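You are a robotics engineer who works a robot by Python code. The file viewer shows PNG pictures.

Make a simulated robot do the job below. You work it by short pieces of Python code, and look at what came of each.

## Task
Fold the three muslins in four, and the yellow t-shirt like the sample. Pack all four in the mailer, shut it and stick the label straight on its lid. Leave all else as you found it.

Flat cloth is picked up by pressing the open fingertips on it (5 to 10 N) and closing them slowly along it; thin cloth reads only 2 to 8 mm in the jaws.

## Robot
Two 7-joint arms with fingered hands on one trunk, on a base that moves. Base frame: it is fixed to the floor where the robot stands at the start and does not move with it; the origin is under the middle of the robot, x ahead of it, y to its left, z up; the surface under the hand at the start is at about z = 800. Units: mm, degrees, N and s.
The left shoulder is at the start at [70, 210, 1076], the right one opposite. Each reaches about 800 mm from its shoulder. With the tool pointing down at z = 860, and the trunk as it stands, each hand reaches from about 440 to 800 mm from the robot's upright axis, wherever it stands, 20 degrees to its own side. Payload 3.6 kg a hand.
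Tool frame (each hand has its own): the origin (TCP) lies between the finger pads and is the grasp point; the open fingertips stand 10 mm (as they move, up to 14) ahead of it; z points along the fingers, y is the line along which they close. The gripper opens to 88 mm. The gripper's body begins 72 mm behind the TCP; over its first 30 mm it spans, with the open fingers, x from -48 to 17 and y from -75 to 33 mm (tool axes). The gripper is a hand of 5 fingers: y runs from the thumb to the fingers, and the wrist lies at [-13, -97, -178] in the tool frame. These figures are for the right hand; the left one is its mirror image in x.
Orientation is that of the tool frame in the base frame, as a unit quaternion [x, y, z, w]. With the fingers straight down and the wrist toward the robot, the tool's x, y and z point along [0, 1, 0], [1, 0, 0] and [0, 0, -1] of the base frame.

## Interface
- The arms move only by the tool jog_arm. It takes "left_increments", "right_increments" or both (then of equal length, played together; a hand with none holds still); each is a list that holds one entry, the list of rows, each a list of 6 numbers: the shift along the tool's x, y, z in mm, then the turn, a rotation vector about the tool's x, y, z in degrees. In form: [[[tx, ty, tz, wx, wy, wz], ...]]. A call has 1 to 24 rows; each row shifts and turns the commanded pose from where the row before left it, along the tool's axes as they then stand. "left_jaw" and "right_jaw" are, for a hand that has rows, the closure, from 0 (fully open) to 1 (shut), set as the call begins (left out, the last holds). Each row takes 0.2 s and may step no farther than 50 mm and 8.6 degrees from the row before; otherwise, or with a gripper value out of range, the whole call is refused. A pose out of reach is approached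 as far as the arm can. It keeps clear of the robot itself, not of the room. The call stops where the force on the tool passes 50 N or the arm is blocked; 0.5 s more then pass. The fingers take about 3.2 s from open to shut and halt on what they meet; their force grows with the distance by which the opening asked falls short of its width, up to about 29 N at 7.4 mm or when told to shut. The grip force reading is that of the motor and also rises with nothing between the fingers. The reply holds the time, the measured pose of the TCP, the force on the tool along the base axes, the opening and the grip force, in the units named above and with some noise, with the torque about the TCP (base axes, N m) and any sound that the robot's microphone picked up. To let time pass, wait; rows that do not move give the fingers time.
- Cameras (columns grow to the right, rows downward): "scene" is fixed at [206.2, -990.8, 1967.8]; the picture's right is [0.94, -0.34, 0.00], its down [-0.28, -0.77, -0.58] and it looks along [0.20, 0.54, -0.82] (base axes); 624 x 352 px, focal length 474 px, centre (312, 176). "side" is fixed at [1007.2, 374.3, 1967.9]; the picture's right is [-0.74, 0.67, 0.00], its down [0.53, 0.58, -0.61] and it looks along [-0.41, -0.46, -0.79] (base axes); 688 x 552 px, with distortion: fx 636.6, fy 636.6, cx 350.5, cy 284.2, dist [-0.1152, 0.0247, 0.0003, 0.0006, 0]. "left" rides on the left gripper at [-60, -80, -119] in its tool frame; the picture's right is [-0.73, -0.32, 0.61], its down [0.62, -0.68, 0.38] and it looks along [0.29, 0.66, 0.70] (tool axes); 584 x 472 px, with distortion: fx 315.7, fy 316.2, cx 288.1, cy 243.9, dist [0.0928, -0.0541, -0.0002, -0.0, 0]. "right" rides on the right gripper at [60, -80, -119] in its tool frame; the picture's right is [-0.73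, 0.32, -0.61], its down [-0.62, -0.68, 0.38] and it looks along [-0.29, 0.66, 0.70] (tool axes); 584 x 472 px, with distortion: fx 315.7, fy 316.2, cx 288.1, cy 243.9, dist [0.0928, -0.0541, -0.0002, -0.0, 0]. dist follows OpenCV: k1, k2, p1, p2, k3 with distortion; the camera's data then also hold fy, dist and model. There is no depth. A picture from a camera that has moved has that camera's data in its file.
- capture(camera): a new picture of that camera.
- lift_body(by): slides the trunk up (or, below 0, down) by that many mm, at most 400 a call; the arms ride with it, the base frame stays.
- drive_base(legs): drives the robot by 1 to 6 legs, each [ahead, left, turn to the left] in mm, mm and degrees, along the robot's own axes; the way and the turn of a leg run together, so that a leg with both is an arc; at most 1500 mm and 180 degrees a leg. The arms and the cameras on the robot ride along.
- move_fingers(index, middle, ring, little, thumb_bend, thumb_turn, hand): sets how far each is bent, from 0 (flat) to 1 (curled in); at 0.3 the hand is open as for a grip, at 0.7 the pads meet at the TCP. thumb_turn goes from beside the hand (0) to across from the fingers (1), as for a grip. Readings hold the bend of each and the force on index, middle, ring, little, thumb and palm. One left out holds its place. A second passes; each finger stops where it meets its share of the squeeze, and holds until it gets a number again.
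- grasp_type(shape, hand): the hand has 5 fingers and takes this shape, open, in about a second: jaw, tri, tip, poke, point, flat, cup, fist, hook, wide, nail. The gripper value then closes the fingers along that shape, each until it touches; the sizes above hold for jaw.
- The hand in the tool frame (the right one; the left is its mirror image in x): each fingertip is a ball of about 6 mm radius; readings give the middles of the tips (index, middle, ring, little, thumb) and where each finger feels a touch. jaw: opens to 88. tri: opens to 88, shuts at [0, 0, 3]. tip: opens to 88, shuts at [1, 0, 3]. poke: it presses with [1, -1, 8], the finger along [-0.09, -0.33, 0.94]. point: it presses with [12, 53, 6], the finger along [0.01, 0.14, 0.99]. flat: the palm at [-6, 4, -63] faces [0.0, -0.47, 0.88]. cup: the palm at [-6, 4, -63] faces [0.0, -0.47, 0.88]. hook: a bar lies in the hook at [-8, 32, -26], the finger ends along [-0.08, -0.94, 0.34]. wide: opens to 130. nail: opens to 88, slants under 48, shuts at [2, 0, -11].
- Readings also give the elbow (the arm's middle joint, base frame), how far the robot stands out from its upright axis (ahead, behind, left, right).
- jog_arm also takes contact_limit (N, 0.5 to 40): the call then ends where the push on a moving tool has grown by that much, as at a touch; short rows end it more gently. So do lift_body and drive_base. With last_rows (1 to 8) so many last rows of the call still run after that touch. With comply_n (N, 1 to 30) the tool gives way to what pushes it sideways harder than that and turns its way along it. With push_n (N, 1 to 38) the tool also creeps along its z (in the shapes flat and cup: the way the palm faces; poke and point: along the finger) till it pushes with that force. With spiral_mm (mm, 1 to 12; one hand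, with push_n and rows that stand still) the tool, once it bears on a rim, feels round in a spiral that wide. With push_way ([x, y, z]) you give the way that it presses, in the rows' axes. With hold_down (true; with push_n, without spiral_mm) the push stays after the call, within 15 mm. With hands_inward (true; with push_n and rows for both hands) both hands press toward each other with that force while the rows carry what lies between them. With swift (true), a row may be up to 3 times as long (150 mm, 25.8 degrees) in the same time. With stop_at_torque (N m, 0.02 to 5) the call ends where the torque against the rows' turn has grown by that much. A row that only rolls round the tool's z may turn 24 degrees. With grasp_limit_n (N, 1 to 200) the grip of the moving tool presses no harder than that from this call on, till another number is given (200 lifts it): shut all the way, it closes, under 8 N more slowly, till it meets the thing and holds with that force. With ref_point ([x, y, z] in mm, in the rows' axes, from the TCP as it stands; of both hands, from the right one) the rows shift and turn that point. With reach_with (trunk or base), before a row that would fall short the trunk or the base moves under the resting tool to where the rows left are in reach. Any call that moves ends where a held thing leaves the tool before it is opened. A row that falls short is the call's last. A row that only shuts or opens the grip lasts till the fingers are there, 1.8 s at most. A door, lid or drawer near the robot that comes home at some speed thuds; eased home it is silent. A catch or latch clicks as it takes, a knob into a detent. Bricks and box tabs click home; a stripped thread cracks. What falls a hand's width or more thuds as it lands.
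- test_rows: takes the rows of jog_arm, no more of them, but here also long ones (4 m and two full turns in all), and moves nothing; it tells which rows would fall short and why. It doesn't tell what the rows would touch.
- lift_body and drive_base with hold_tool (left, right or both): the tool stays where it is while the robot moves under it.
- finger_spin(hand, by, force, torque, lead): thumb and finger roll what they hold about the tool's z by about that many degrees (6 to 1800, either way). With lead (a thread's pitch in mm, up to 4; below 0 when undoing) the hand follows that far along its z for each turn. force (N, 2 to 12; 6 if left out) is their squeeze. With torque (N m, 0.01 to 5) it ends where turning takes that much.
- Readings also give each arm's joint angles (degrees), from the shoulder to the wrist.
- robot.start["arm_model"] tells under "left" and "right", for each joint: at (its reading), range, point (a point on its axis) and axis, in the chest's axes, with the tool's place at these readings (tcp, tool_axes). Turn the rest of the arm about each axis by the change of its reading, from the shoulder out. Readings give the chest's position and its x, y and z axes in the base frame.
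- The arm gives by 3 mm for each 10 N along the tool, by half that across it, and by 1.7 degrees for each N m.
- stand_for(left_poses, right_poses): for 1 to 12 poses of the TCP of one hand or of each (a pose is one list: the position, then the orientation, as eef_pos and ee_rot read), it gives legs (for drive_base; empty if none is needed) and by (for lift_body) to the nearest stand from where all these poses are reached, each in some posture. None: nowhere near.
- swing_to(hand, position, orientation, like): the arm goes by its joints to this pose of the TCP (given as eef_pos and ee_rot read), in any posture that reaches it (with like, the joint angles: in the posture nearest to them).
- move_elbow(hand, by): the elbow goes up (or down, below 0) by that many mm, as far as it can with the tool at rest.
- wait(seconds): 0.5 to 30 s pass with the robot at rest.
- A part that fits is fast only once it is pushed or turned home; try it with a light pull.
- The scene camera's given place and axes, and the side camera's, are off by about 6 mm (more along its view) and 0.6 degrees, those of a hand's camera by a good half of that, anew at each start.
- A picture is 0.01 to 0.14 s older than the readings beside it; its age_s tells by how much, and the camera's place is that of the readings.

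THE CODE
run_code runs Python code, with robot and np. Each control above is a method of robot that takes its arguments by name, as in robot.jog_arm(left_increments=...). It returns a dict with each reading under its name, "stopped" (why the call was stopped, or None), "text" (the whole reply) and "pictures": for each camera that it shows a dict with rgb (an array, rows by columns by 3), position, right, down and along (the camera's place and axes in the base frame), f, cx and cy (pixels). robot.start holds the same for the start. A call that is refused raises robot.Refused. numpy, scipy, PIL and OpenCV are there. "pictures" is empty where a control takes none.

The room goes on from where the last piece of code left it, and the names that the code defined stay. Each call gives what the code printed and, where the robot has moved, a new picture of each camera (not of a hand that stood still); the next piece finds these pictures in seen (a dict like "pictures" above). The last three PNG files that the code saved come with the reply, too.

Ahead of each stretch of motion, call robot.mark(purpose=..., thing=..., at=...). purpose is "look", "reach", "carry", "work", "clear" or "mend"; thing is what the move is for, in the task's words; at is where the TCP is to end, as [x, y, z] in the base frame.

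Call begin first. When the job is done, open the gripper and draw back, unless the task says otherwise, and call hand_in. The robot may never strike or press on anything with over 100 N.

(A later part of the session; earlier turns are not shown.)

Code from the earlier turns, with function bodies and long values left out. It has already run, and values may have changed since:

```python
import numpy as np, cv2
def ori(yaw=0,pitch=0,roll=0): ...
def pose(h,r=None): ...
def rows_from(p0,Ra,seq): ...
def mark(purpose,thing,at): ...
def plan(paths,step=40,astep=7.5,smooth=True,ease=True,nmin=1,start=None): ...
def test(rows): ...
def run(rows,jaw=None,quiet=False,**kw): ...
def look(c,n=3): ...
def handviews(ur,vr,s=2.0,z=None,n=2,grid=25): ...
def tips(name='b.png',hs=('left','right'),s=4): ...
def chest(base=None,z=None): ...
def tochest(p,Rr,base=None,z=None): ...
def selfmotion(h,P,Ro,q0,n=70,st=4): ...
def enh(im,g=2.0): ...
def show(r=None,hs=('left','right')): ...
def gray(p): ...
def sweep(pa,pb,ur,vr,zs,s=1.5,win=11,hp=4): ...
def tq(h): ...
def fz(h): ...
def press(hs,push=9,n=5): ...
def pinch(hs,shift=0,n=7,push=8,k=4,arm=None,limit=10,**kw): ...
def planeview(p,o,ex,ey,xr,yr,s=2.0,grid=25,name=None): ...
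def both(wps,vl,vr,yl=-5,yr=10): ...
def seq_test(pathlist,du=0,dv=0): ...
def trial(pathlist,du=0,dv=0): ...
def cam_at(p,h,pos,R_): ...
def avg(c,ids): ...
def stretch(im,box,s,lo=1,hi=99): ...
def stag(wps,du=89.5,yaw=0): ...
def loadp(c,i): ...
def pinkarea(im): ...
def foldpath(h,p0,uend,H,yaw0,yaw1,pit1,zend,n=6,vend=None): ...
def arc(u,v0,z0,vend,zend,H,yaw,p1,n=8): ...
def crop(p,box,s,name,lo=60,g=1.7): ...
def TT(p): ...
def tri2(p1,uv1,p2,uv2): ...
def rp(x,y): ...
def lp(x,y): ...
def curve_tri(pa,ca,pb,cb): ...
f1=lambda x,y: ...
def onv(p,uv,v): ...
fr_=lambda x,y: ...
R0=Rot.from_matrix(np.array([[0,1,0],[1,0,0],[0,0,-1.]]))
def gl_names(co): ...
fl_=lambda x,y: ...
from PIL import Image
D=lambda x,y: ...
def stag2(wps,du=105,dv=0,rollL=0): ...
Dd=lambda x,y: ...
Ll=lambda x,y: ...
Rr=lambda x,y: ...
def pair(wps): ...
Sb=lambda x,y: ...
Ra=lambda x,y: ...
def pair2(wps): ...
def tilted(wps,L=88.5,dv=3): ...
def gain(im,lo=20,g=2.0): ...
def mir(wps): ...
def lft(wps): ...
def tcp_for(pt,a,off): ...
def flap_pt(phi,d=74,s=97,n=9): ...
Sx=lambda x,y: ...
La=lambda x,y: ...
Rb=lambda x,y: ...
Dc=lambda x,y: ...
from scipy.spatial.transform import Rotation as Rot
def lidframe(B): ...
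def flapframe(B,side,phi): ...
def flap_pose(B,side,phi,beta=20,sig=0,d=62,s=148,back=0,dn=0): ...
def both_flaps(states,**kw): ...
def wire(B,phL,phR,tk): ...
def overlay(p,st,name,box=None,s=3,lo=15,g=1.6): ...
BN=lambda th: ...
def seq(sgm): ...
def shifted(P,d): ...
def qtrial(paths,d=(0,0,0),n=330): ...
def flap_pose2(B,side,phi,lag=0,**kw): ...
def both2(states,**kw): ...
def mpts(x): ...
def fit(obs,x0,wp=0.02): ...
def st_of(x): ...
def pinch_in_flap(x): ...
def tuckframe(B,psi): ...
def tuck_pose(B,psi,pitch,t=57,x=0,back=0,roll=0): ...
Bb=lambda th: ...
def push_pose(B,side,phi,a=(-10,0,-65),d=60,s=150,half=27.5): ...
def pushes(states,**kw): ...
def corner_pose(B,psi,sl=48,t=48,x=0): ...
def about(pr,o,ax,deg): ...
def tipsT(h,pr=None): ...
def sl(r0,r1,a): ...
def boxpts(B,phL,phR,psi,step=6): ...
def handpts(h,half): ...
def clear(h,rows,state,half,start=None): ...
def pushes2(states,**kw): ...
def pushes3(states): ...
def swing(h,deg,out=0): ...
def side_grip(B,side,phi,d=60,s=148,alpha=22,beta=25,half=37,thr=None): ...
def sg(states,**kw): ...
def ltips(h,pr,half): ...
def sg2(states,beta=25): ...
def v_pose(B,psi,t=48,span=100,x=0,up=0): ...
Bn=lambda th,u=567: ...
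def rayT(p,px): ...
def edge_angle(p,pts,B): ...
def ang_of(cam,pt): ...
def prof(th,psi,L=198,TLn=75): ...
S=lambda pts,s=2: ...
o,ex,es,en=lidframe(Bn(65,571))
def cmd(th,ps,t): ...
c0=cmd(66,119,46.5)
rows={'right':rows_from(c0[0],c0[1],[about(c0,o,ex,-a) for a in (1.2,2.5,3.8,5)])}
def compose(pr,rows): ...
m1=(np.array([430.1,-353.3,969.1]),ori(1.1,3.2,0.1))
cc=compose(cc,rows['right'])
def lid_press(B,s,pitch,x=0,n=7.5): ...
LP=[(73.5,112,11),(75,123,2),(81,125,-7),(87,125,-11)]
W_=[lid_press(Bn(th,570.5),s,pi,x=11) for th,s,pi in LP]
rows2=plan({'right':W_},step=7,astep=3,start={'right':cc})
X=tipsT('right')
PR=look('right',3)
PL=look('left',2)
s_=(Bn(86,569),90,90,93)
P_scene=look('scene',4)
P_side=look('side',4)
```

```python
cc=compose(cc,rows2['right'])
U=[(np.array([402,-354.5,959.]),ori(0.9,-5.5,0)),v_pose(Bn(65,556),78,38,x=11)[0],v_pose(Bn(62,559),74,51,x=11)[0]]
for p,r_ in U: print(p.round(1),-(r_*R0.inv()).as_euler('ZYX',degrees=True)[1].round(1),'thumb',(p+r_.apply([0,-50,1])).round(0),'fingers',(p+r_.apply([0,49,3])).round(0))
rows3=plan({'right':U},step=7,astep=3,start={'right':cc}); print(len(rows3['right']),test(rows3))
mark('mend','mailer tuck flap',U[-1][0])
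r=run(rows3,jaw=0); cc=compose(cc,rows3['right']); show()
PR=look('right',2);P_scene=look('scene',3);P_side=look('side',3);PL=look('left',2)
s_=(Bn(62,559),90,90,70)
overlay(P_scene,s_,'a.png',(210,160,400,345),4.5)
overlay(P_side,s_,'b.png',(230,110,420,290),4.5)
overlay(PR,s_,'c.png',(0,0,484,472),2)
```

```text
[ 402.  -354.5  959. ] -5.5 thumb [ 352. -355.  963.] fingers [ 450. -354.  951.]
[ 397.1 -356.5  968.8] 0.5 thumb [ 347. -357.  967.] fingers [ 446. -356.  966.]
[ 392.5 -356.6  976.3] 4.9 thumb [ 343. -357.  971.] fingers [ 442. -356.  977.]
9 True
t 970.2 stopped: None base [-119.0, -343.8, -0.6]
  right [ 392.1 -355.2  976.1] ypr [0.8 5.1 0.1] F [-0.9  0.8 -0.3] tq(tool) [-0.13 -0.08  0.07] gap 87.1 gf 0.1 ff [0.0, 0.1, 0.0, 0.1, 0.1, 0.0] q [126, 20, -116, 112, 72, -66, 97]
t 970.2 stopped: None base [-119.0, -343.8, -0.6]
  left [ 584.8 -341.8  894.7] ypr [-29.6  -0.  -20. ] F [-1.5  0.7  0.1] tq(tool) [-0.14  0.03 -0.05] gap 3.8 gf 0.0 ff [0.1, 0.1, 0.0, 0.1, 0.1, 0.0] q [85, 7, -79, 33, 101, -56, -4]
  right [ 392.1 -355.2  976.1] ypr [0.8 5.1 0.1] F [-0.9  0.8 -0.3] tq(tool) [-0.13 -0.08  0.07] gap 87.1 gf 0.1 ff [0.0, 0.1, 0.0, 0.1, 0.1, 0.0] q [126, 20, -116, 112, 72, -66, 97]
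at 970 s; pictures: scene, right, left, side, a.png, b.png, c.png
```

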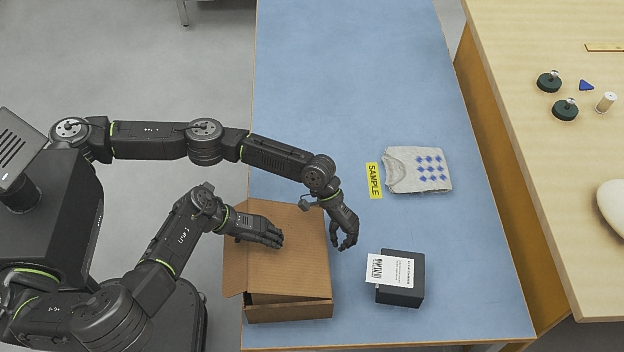

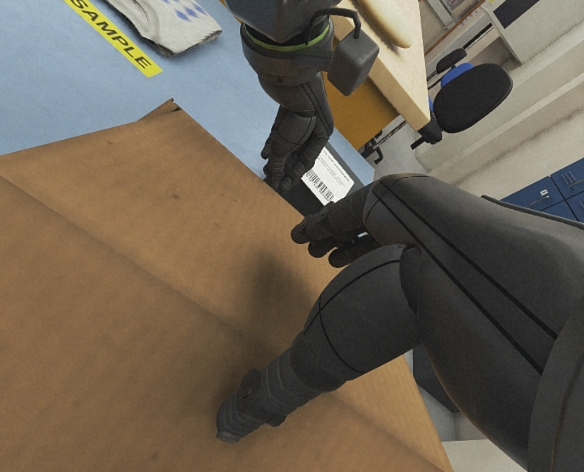

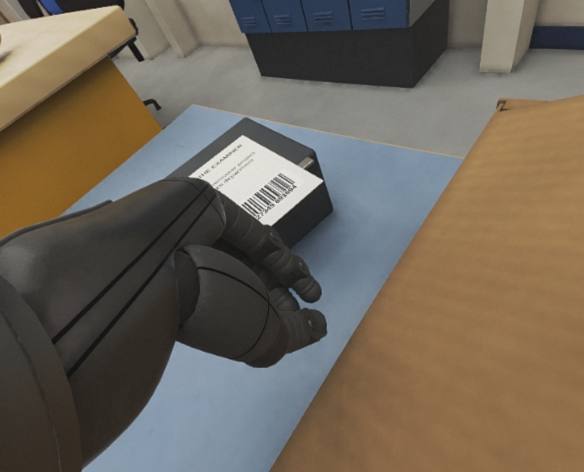

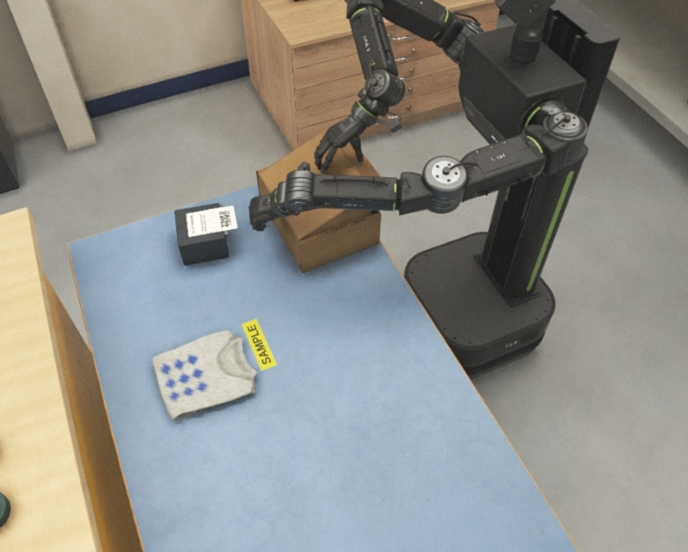

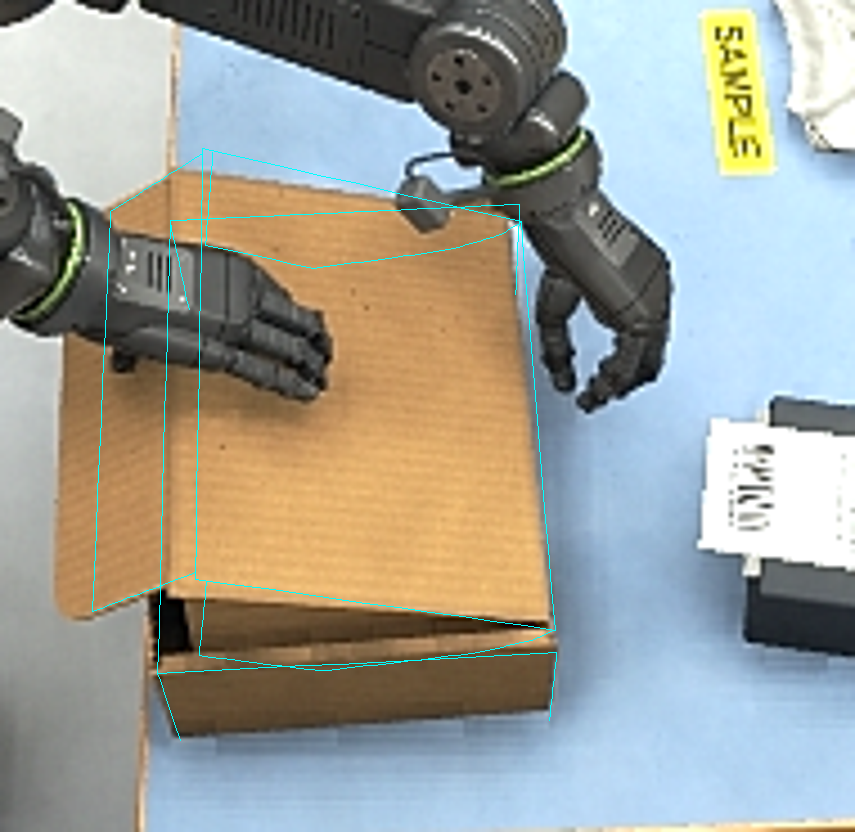

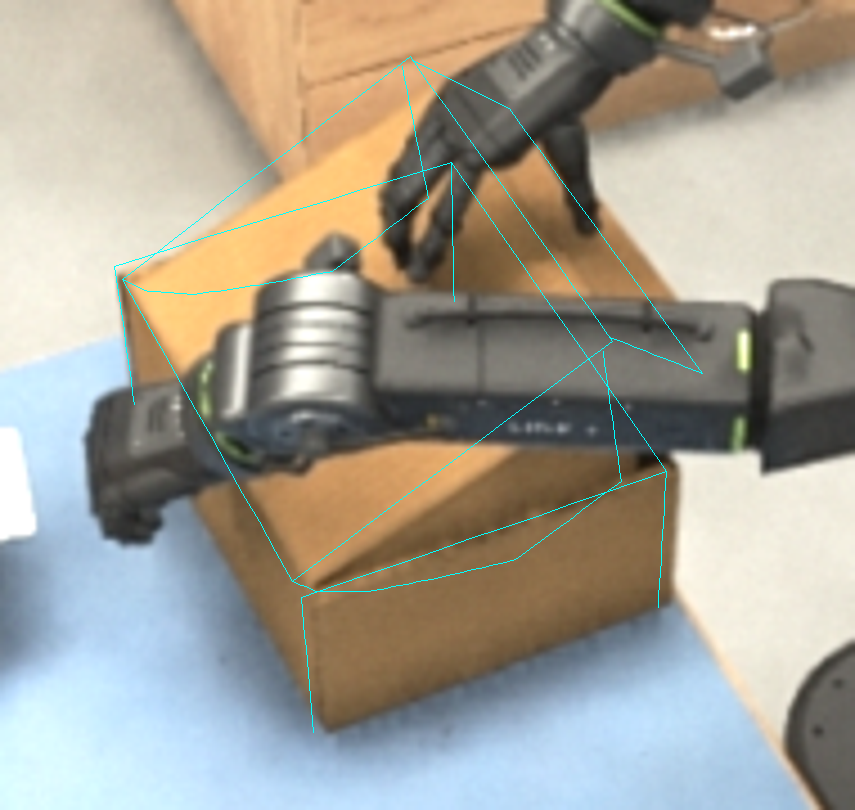

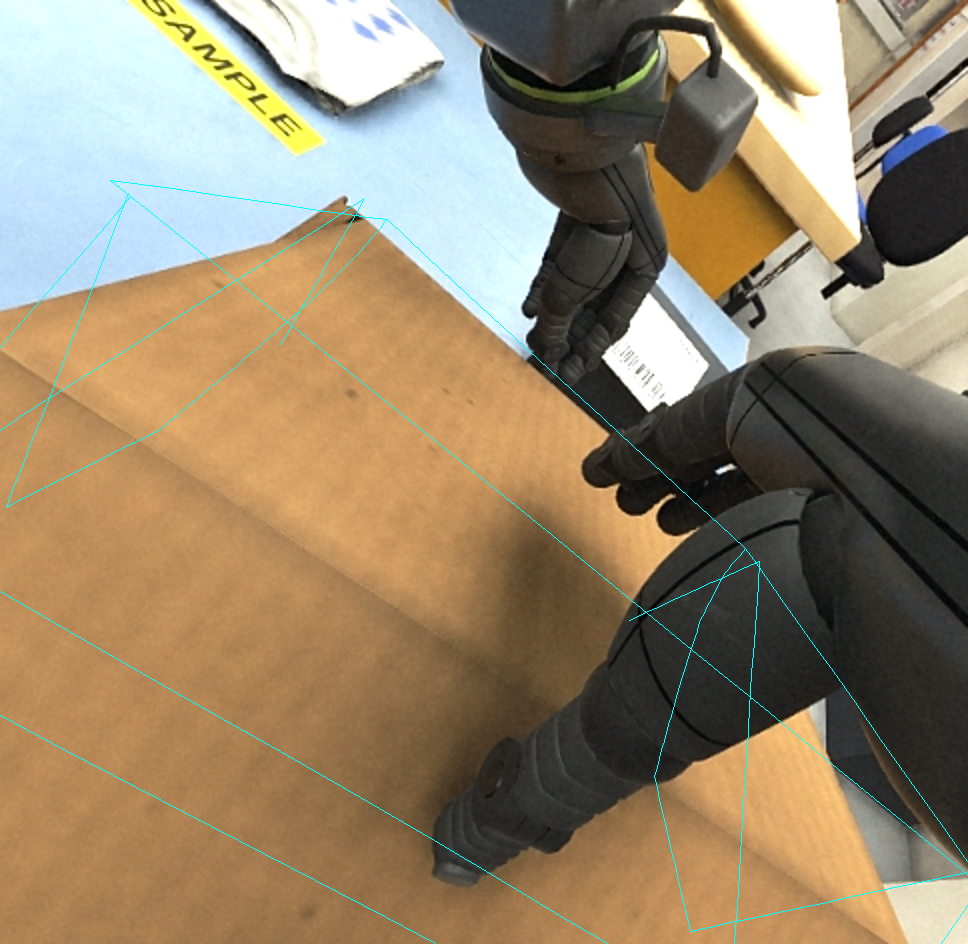

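```python
B=(555.5,-365,1.5,71)
cam,a_cr=edge_angle(PR,S([(0,352),(300,548),(540,705)]),B); _,a_h=edge_angle(PR,S([(362,215),(525,358)]),B)
print(cam,a_cr,a_h,'hinge',ang_of(cam,(0,0)))
for th in (68,69,70,71,72,73): print(th,round(ang_of(cam,prof(th,52,198.5)[0]),1))
o,ex,es,en=lidframe(B); eu=np.cross(ex,[0,0,1])
P_scene=look('scene',6)
im=planeview(P_scene,o-121.5*ex,eu,[0,0,1],(-290,20),(-30,110),s=3.4,grid=20)
im2=planeview(P_scene,o-133*ex,eu,[0,0,1],(-290,20),(-120,20),s=3.4,grid=20)
Image.fromarray(gain(np.vstack([im,im2]),0,1.5)).save('a.png')
PL=look('left',2); crop(PL,(380,40,584,240),4,'b.png',lo=0,g=1.4)
```

```text
(np.float64(-251.68545329298414), np.float64(178.70000000000005)) [29.6828198  29.83454352 30.21990762] [54.0822846  54.33617566] hinge 54.624744435711605
68 33.0
69 31.7
70 30.5
71 29.3
72 28.2
73 27.1
at 970 s; pictures: a.png, b.png
```

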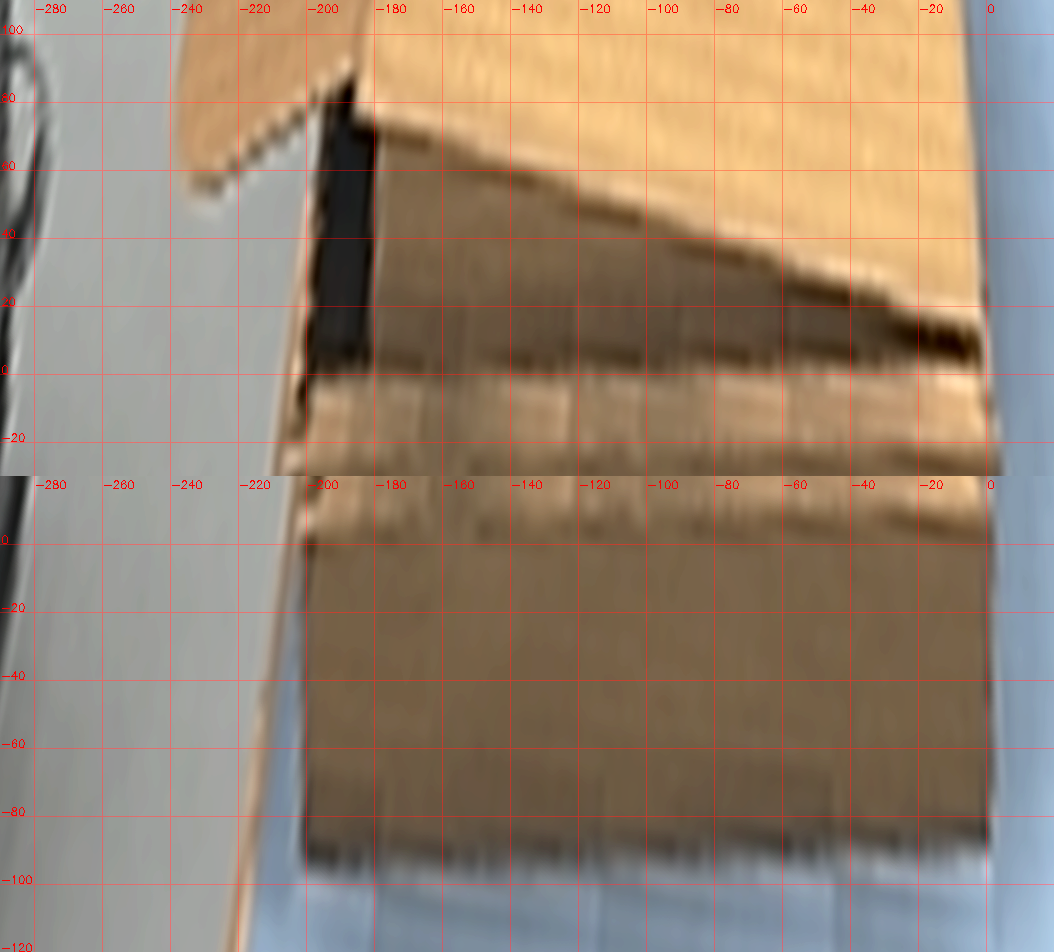

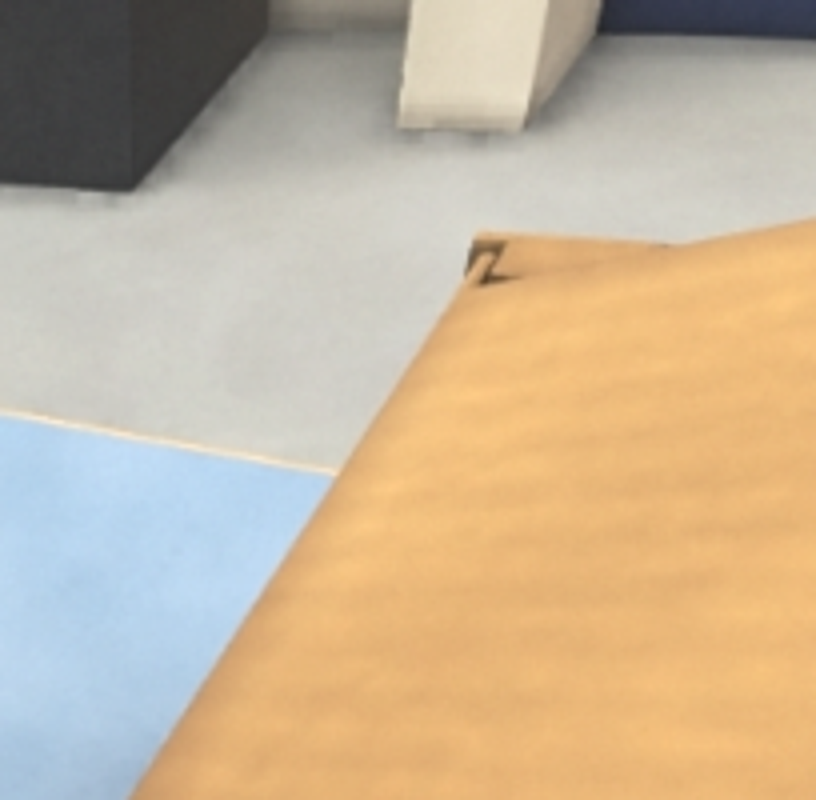

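```python
CMD={'right':cc}
def goc(h,w,jaw=None,step=8,astep=3.5,**kw):
    rows=plan({h:w},step=step,astep=astep,start={h:CMD[h]})
    if not test(rows): raise RuntimeError('reach')
    r=run(rows,jaw,quiet=True,**kw); CMD[h]=compose(CMD[h],rows[h]); return r
Bn=lambda th,u=567:(u,-365,1.2,th)
XP=11
TS=[(70.3,50,52,555.5),(70.3,68,52,557),(70,86,52,568),(67,97,52,570),(64,104,52,571)]
VP=[v_pose(Bn(th,u),ps,t,x=XP)[0] for th,ps,t,u in TS]
for p,r_ in VP: print(p.round(1),-(r_*R0.inv()).as_euler('ZYX',degrees=True)[1].round(1),'thumb',(p+r_.apply([0,-50,1])).round(0))
mark('mend','mailer tuck flap',VP[-1][0])
r=goc('right',VP); show()
PR=look('right',3);P_scene=look('scene',3)
o,ex,es,en=lidframe(Bn(64,568.5)); print((tipsT('right')-o).round(1))
overlay(PR,(Bn(64,568.5),90,90,95),'c.png',(0,0,484,472),2)
crop(P_scene,(232,185,302,330),6.5,'a.png',lo=0,g=1.4)
```

```text
[ 369.6 -357.9  962.2] 5.3 thumb [ 320. -359.  957.]
[ 378.3 -357.7  953.9] 12.1 thumb [ 330. -359.  942.]
[ 400.7 -357.5  947.4] 16.0 thumb [ 353. -359.  933.]
[ 413.5 -357.3  951.8] 13.9 thumb [ 365. -358.  939.]
[ 422.9 -357.1  957.1] 10.8 thumb [ 374. -358.  947.]
t 973.5 stopped: None base [-119.0, -343.8, -0.6]
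  left [ 584.7 -341.2  895.5] ypr [-29.7  -0.1 -20.1] F [1.7 1.6 2.8] tq(tool) [-0.06  0.04 -0.03] gap 1.4 gf 0.2 ff [0.0, 0.1, 0.0, 0.0, 4.0, 0.0] q [85, 6, -79, 32, 101, -56, -4]
  right [ 421.8 -355.8  956.6] ypr [ 0.9 10.9  0. ] F [-5.   0.8  0.4] tq(tool) [-0.03 -0.16  0.08] gap 82.2 gf 0.1 ff [0.1, 0.0, 0.1, 0.0, 4.0, 0.0] q [124, 18, -120, 111, 62, -63, 102]
[[ -99.    15.3   54.5]
 [ -96.4    1.6   53.4]
 [ -96.2  -12.7   58. ]
 [-101.7  -26.2   73.7]
 [-195.5    9.4   38.6]]
at 974 s; pictures: scene, right, side, c.png, a.png
```

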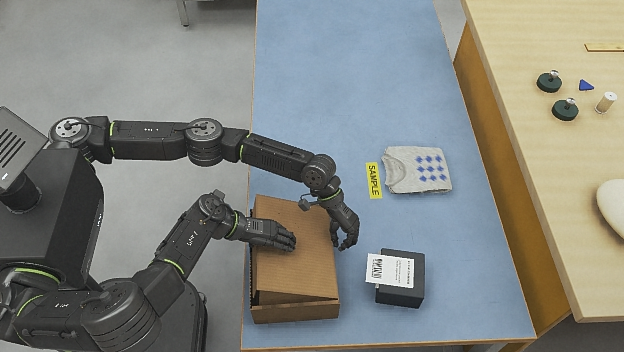

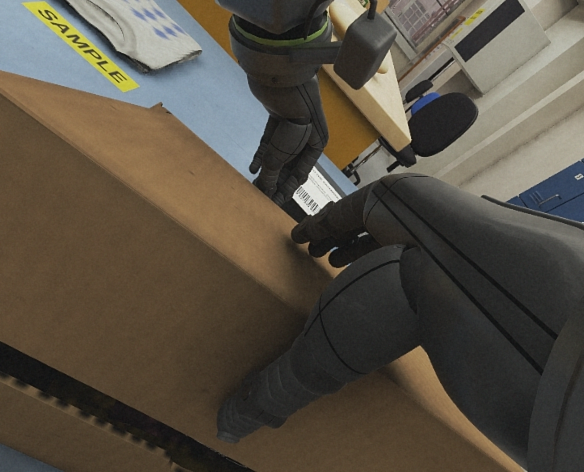

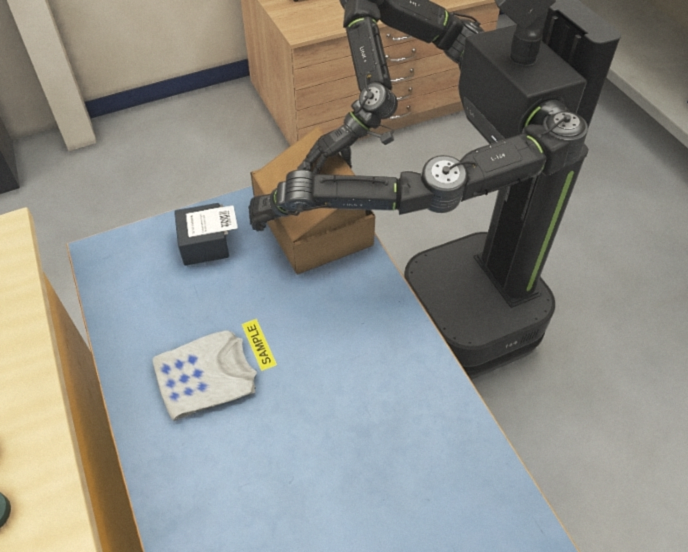

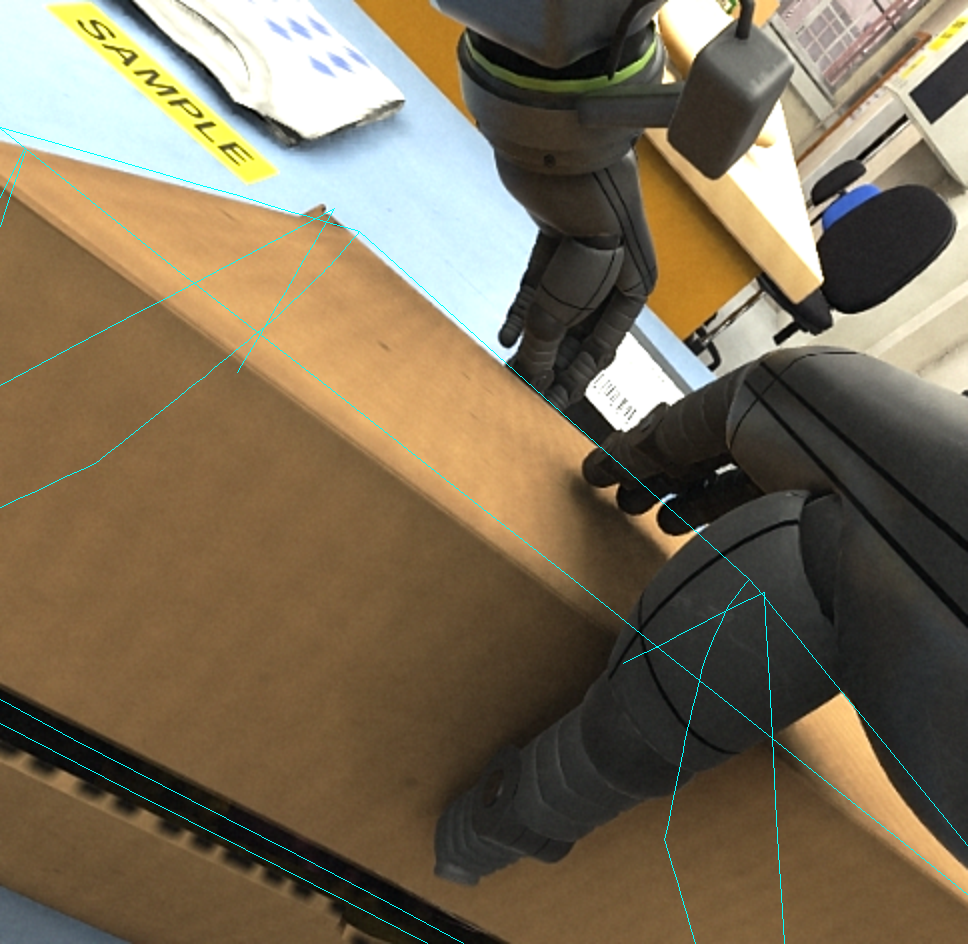

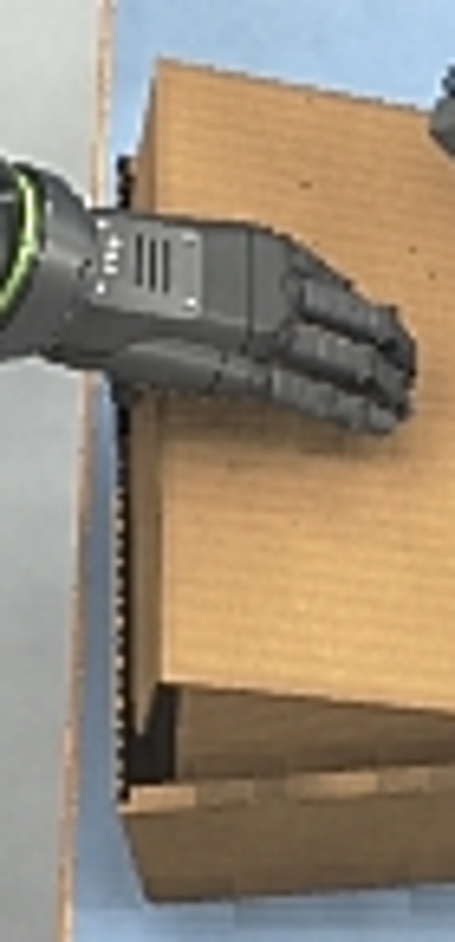

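```python
B=Bn(65,568.5)
cam,a_tip=edge_angle(PR,S([(0,683),(250,812),(500,944)]),B); _,a_cr=edge_angle(PR,S([(0,178),(300,396),(600,630)]),B); _,a_rim=edge_angle(PR,S([(0,738),(170,825),(340,912)]),B); _,a_h=edge_angle(PR,S([(350,232),(505,364)]),B)
print(cam,a_tip,a_cr,a_rim,a_h,'model rim inner',ang_of(cam,(-198.5,-3)),'hinge',ang_of(cam,(0,0)))
for th in (64,65,66,67):
    print(th,[ (ps,round(float(ang_of(cam,prof(th,ps)[1])),1),prof(th,ps)[1].round(0).tolist()) for ps in (96,98,100,102)],'crease',round(ang_of(cam,prof(th,98,199.5)[0]),1))
print('rim inner u', cam[0]+(cam[1]+3)*np.tan(np.radians(a_rim.mean())))
crop(PR,(0,320,260,472),4,'a.png',lo=0,g=2.2)
```

```text
(np.float64(-245.48459345752113), np.float64(149.79999999999995)) [18.29571869 18.40748075 18.58001126] [44.68253129 45.29555662 45.01373216] [15.75050892 15.71314585 15.64141269] [58.07923759 58.47419707] model rim inner 17.092181096599944 hinge 58.60755657983836
64 [(96, 17.4, [-204.0, 16.0]), (98, 18.3, [-201.0, 15.0]), (100, 19.1, [-199.0, 15.0]), (102, 20.0, [-196.0, 14.0])] crease 46.7
65 [(96, 16.9, [-204.0, 13.0]), (98, 17.7, [-201.0, 12.0]), (100, 18.6, [-199.0, 11.0]), (102, 19.5, [-196.0, 11.0])] crease 44.6
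66 [(96, 16.4, [-204.0, 9.0]), (98, 17.3, [-202.0, 8.0]), (100, 18.1, [-199.0, 8.0]), (102, 19.0, [-196.0, 7.0])] crease 42.6
67 [(96, 16.0, [-204.0, 6.0]), (98, 16.8, [-202.0, 5.0]), (100, 17.7, [-199.0, 4.0]), (102, 18.5, [-197.0, 4.0])] crease 40.7
rim inner u -202.52958977926613
at 974 s; pictures: a.png
```

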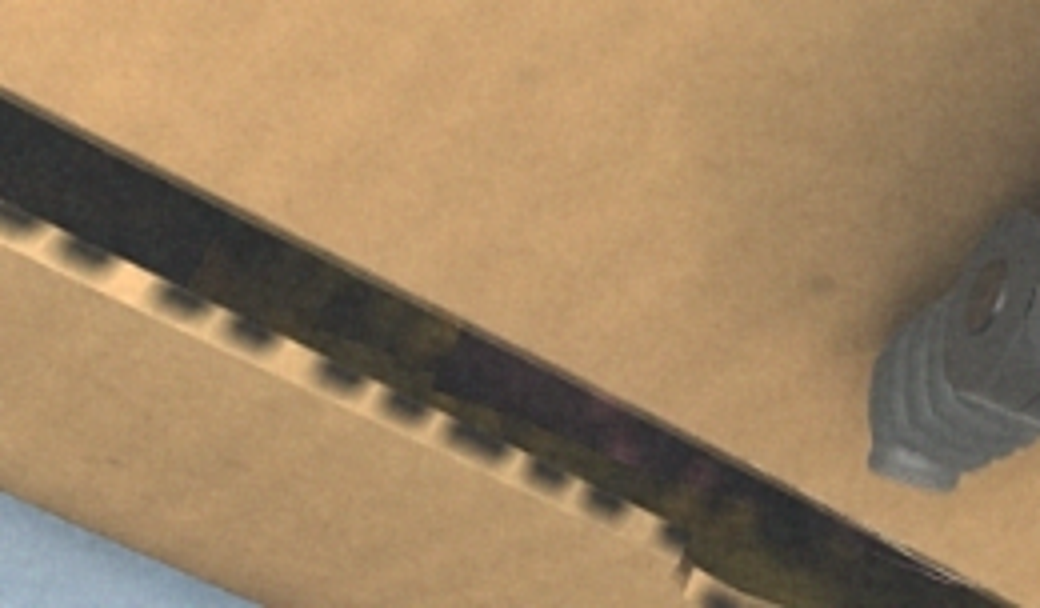

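```python
o,ex,es,en=lidframe(Bn(65,568.5))
c1=(CMD['right'][0]+[2.5,0,-0.8],CMD['right'][1])
w=[about(c1,o,ex,-a) for a in (1,5,9)]
for p,r_ in w: print(p.round(1),-(r_*R0.inv()).as_euler('ZYX',degrees=True)[1].round(1),'thumb',(p+r_.apply([0,-50,1])-o).round(0))
mark('work','mailer tuck flap',w[-1][0])
r=goc('right',w,step=6,astep=2.2); show()
PR=look('right',3);P_scene=look('scene',3)
print((tipsT('right')-o).round(1))
crop(PR,(0,320,260,472),4,'c.png',lo=0,g=2.2)
crop(P_scene,(232,185,302,330),6.5,'a.png',lo=0,g=1.4)
```

```text
[ 424.6 -357.1  953.8] 11.8 thumb [-193.    7.   35.]
[ 421.7 -357.2  943.7] 15.8 thumb [-195.    7.   21.]
[ 419.6 -357.2  933.4] 19.8 thumb [-196.    7.    8.]
t 976.1 stopped: None base [-119.0, -343.8, -0.6]
  left [ 585.  -341.6  896. ] ypr [-29.7  -0.1 -20.1] F [6.3 0.3 3.2] tq(tool) [-0.03  0.06 -0.04] gap 1.0 gf 0.1 ff [0.1, 0.0, 0.0, 0.1, 9.1, 0.1] q [86, 6, -79, 32, 101, -56, -4]
  right [ 417.6 -356.2  935.1] ypr [ 1.1 20.1  0.1] F [-8.8  1.1  3.6] tq(tool) [ 0.06 -0.18  0.1 ] gap 87.1 gf 0.1 ff [0.1, 0.0, 0.1, 0.1, 7.2, 0.0] q [121, 17, -124, 117, 46, -69, 116]
[[-104.7   15.1   40.5]
 [-102.     1.4   39.8]
 [-102.4  -12.9   44.4]
 [-110.3  -26.5   58.9]
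 [-198.4    8.     7.9]]
at 976 s; pictures: scene, right, side, c.png, a.png
```

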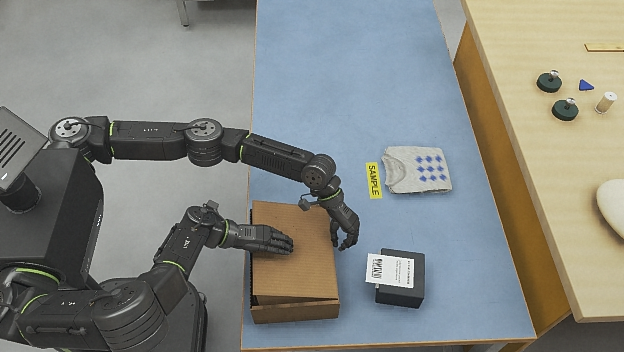

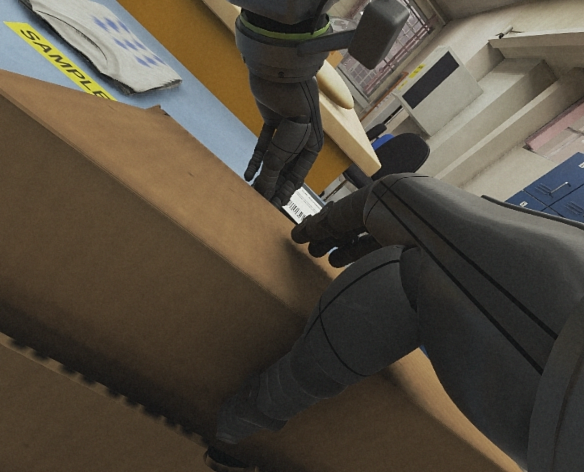

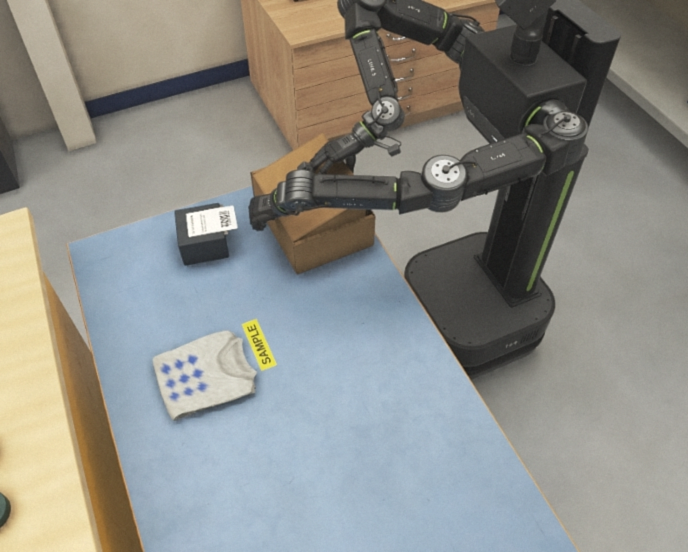

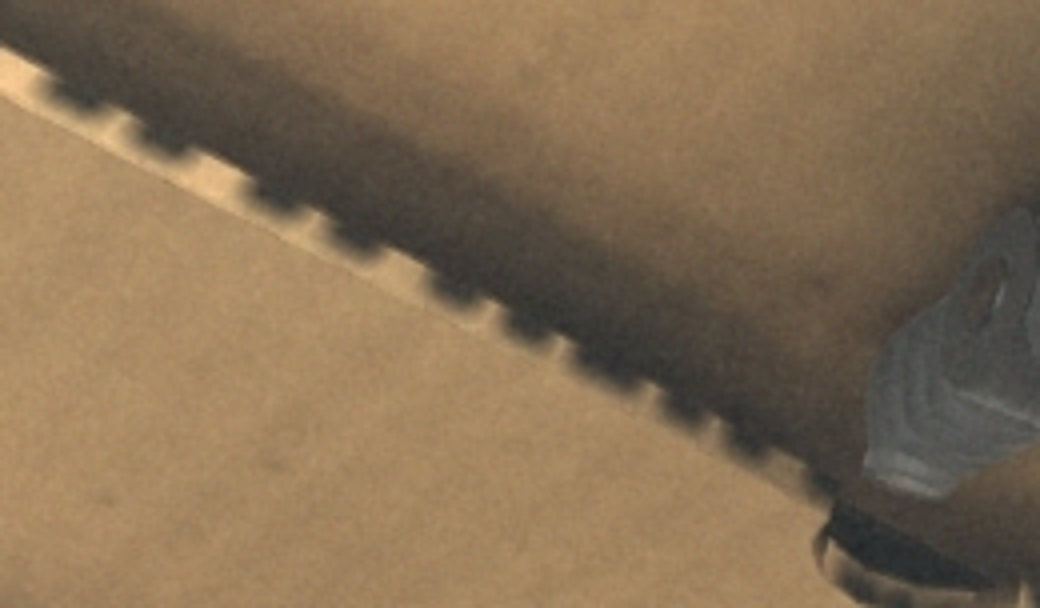

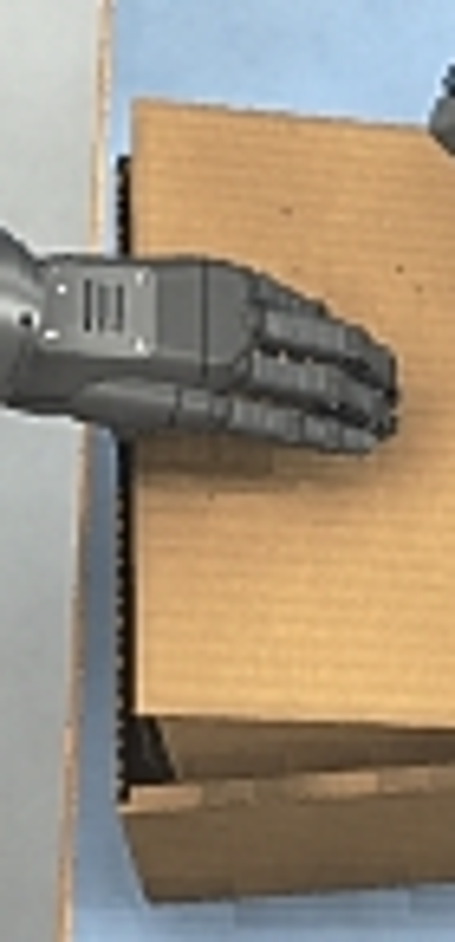

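```python
def thumb_at(du,dz,pitch,dv=7.5):
    r_=ori(1.2,pitch,0); return (o+[du,dv,dz]-r_.apply([0,-50,1]),r_)
w=[thumb_at(-197.5,8,15.5),thumb_at(-201.5,8.5,10.3),thumb_at(-205,9.5,4.5)]
mark('work','mailer lid',w[-1][0])
r=goc('right',w,step=4,astep=1.8,contact_limit=25); show()
PR=look('right',3);P_scene=look('scene',3)
print((tipsT('right')-o).round(1))
crop(P_scene,(232,185,362,330),6.5,'a.png',lo=0,g=1.2)
```

```text
t 979.1 stopped: None base [-118.9, -343.8, -0.6]
  left [ 585.  -341.2  896.1] ypr [-29.7  -0.1 -20.1] F [6.6 0.8 1.9] tq(tool) [-0.05  0.   -0.  ] gap 3.5 gf 0.1 ff [0.0, 0.0, 0.1, 0.0, 8.4, 0.0] q [85, 6, -79, 32, 101, -56, -4]
  right [ 413.2 -354.9  925.4] ypr [1.2 6.2 0.2] F [-6.   0.5  7.1] tq(tool) [-0.76 -0.26  0.1 ] gap 79.8 gf 0.0 ff [0.1, 10.2, 0.1, 0.0, 5.5, 0.0] q [121, 17, -122, 110, 64, -61, 102]
[[-106.2   16.7   19.7]
 [-104.7    2.9   18. ]
 [-104.   -11.5   22.6]
 [-108.2  -25.    38.7]
 [-205.7    8.8   11.9]]
at 980 s; pictures: scene, right, side, a.png
```

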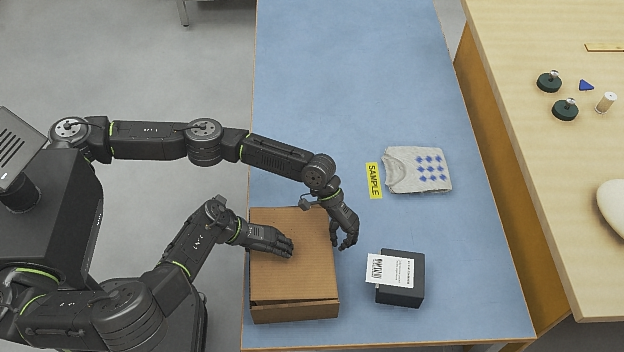

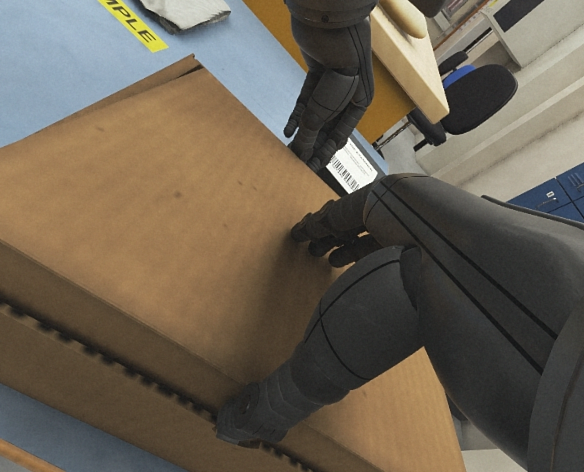

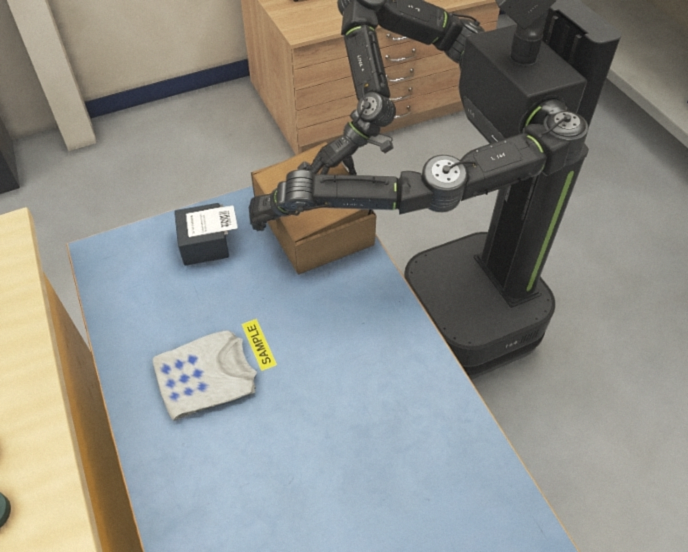

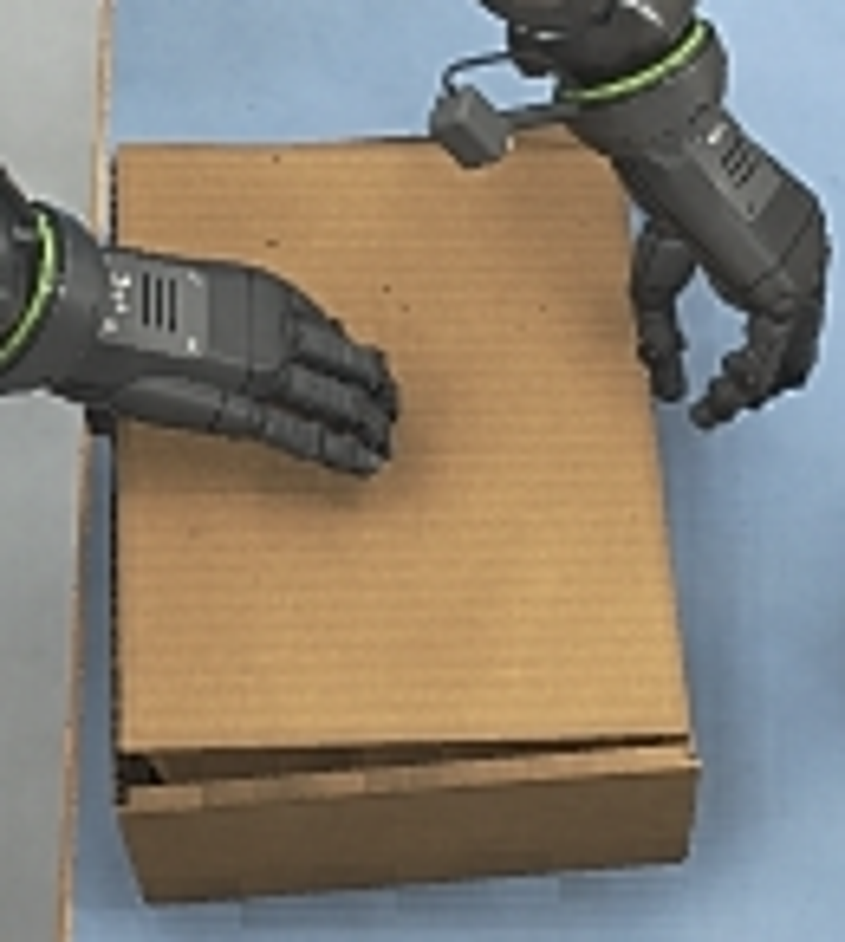

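```python
w=[thumb_at(-207,11,0.5),thumb_at(-208,12,-3.0)]
r=goc('right',w,step=3,astep=1.3,contact_limit=14); show()
PR=look('right',3);P_scene=look('scene',3);PL=look('left',2)
print((tipsT('right')-o).round(1))
crop(P_scene,(232,185,362,330),6.5,'a.png',lo=0,g=1.2)
crop(PR,(0,20,300,420),2.4,'b.png',lo=0,g=1.5)
```

```text
t 984.2 stopped: None base [-119.0, -343.8, -0.6]
  left [ 584.5 -341.5  895.1] ypr [-29.7  -0.1 -20.1] F [-0.8  1.   1.6] tq(tool) [-0.16 -0.   -0.05] gap 2.8 gf 0.0 ff [0.0, 0.0, 0.1, 0.1, 1.7, 0.1] q [85, 6, -79, 33, 101, -56, -4]
  right [ 410.3 -354.7  919.5] ypr [ 1.2 -2.5  0.3] F [-2.1  1.3  1.5] tq(tool) [-0.31 -0.1   0.02] gap 86.4 gf 0.0 ff [0.1, 2.1, 0.0, 0.0, 0.0, 0.0] q [119, 18, -120, 104, 76, -60, 91]
[[-109.8   17.3    6.2]
 [-112.1    2.5    5.5]
 [-106.7  -11.2    9. ]
 [-108.4  -24.7   25.5]
 [-208.1    9.4   12.9]]
at 984 s; pictures: scene, right, side, a.png, b.png
```

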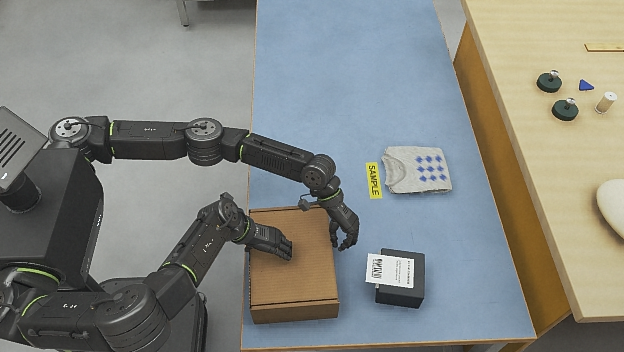

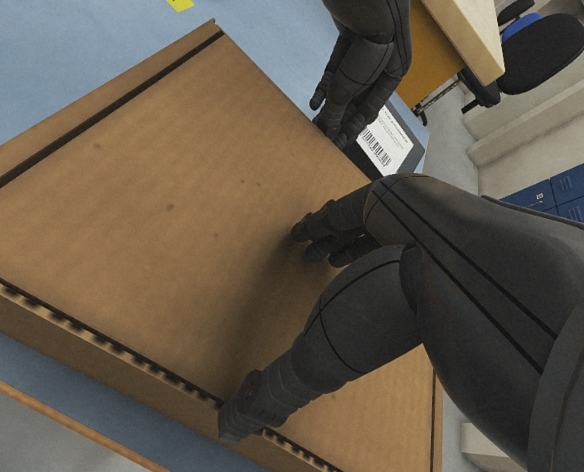

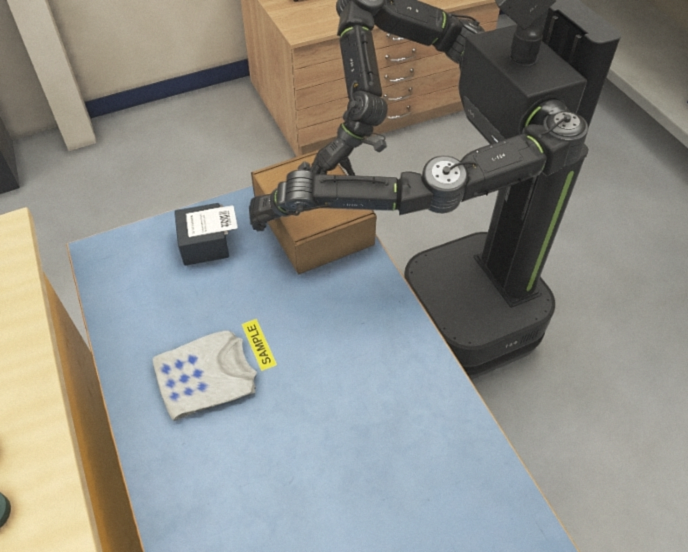

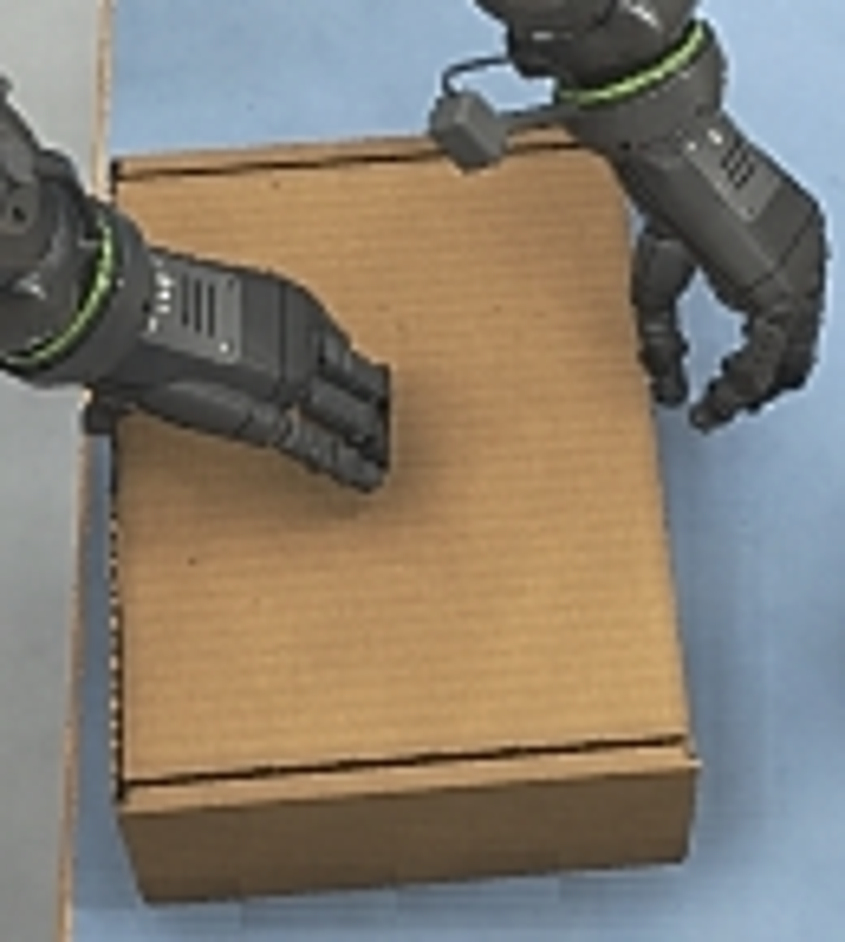

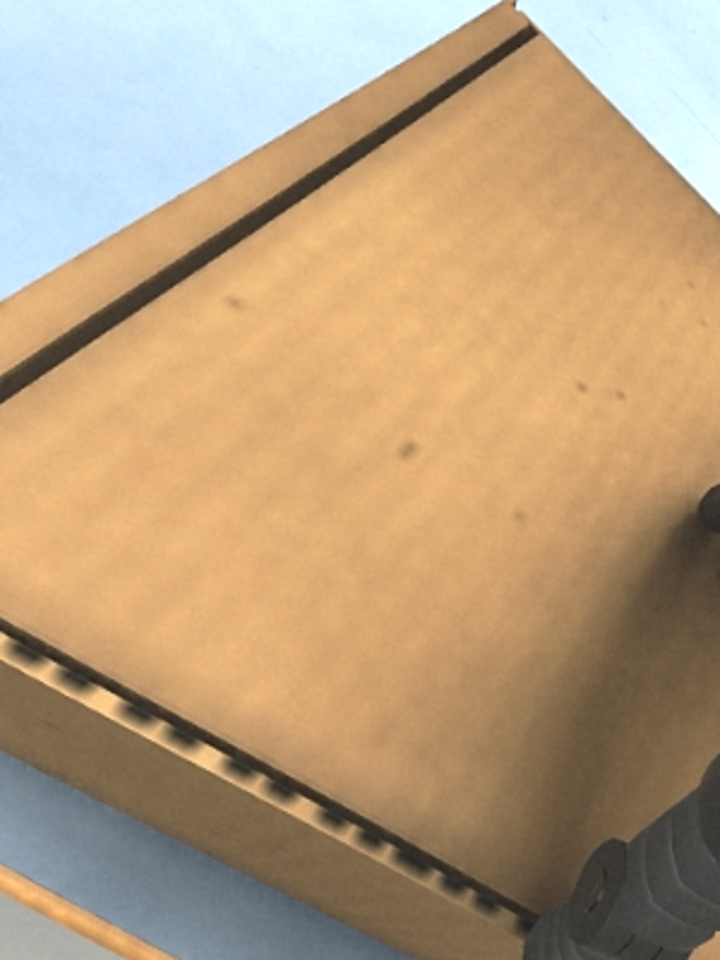

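```python
PL=look('left',4);P_scene=look('scene',6);P_side=look('side',6);PR=look('right',4)
crop(PL,(170,100,360,270),5,'a.png',lo=0,g=1.1)
a=Image.fromarray(gain(P_scene['rgb'],0,1.3)).crop((355,238,435,318)).resize((640,640),Image.BICUBIC)
b=Image.fromarray(gain(P_side['rgb'],0,1.3)).crop((168,192,248,272)).resize((640,640),Image.BICUBIC)
Image.fromarray(np.hstack([np.array(a),np.array(b)])).save('b.png')
crop(PR,(340,85,440,185),8,'c.png',lo=0,g=1.1)
```

```text
at 984 s; pictures: a.png, b.png, c.png
```

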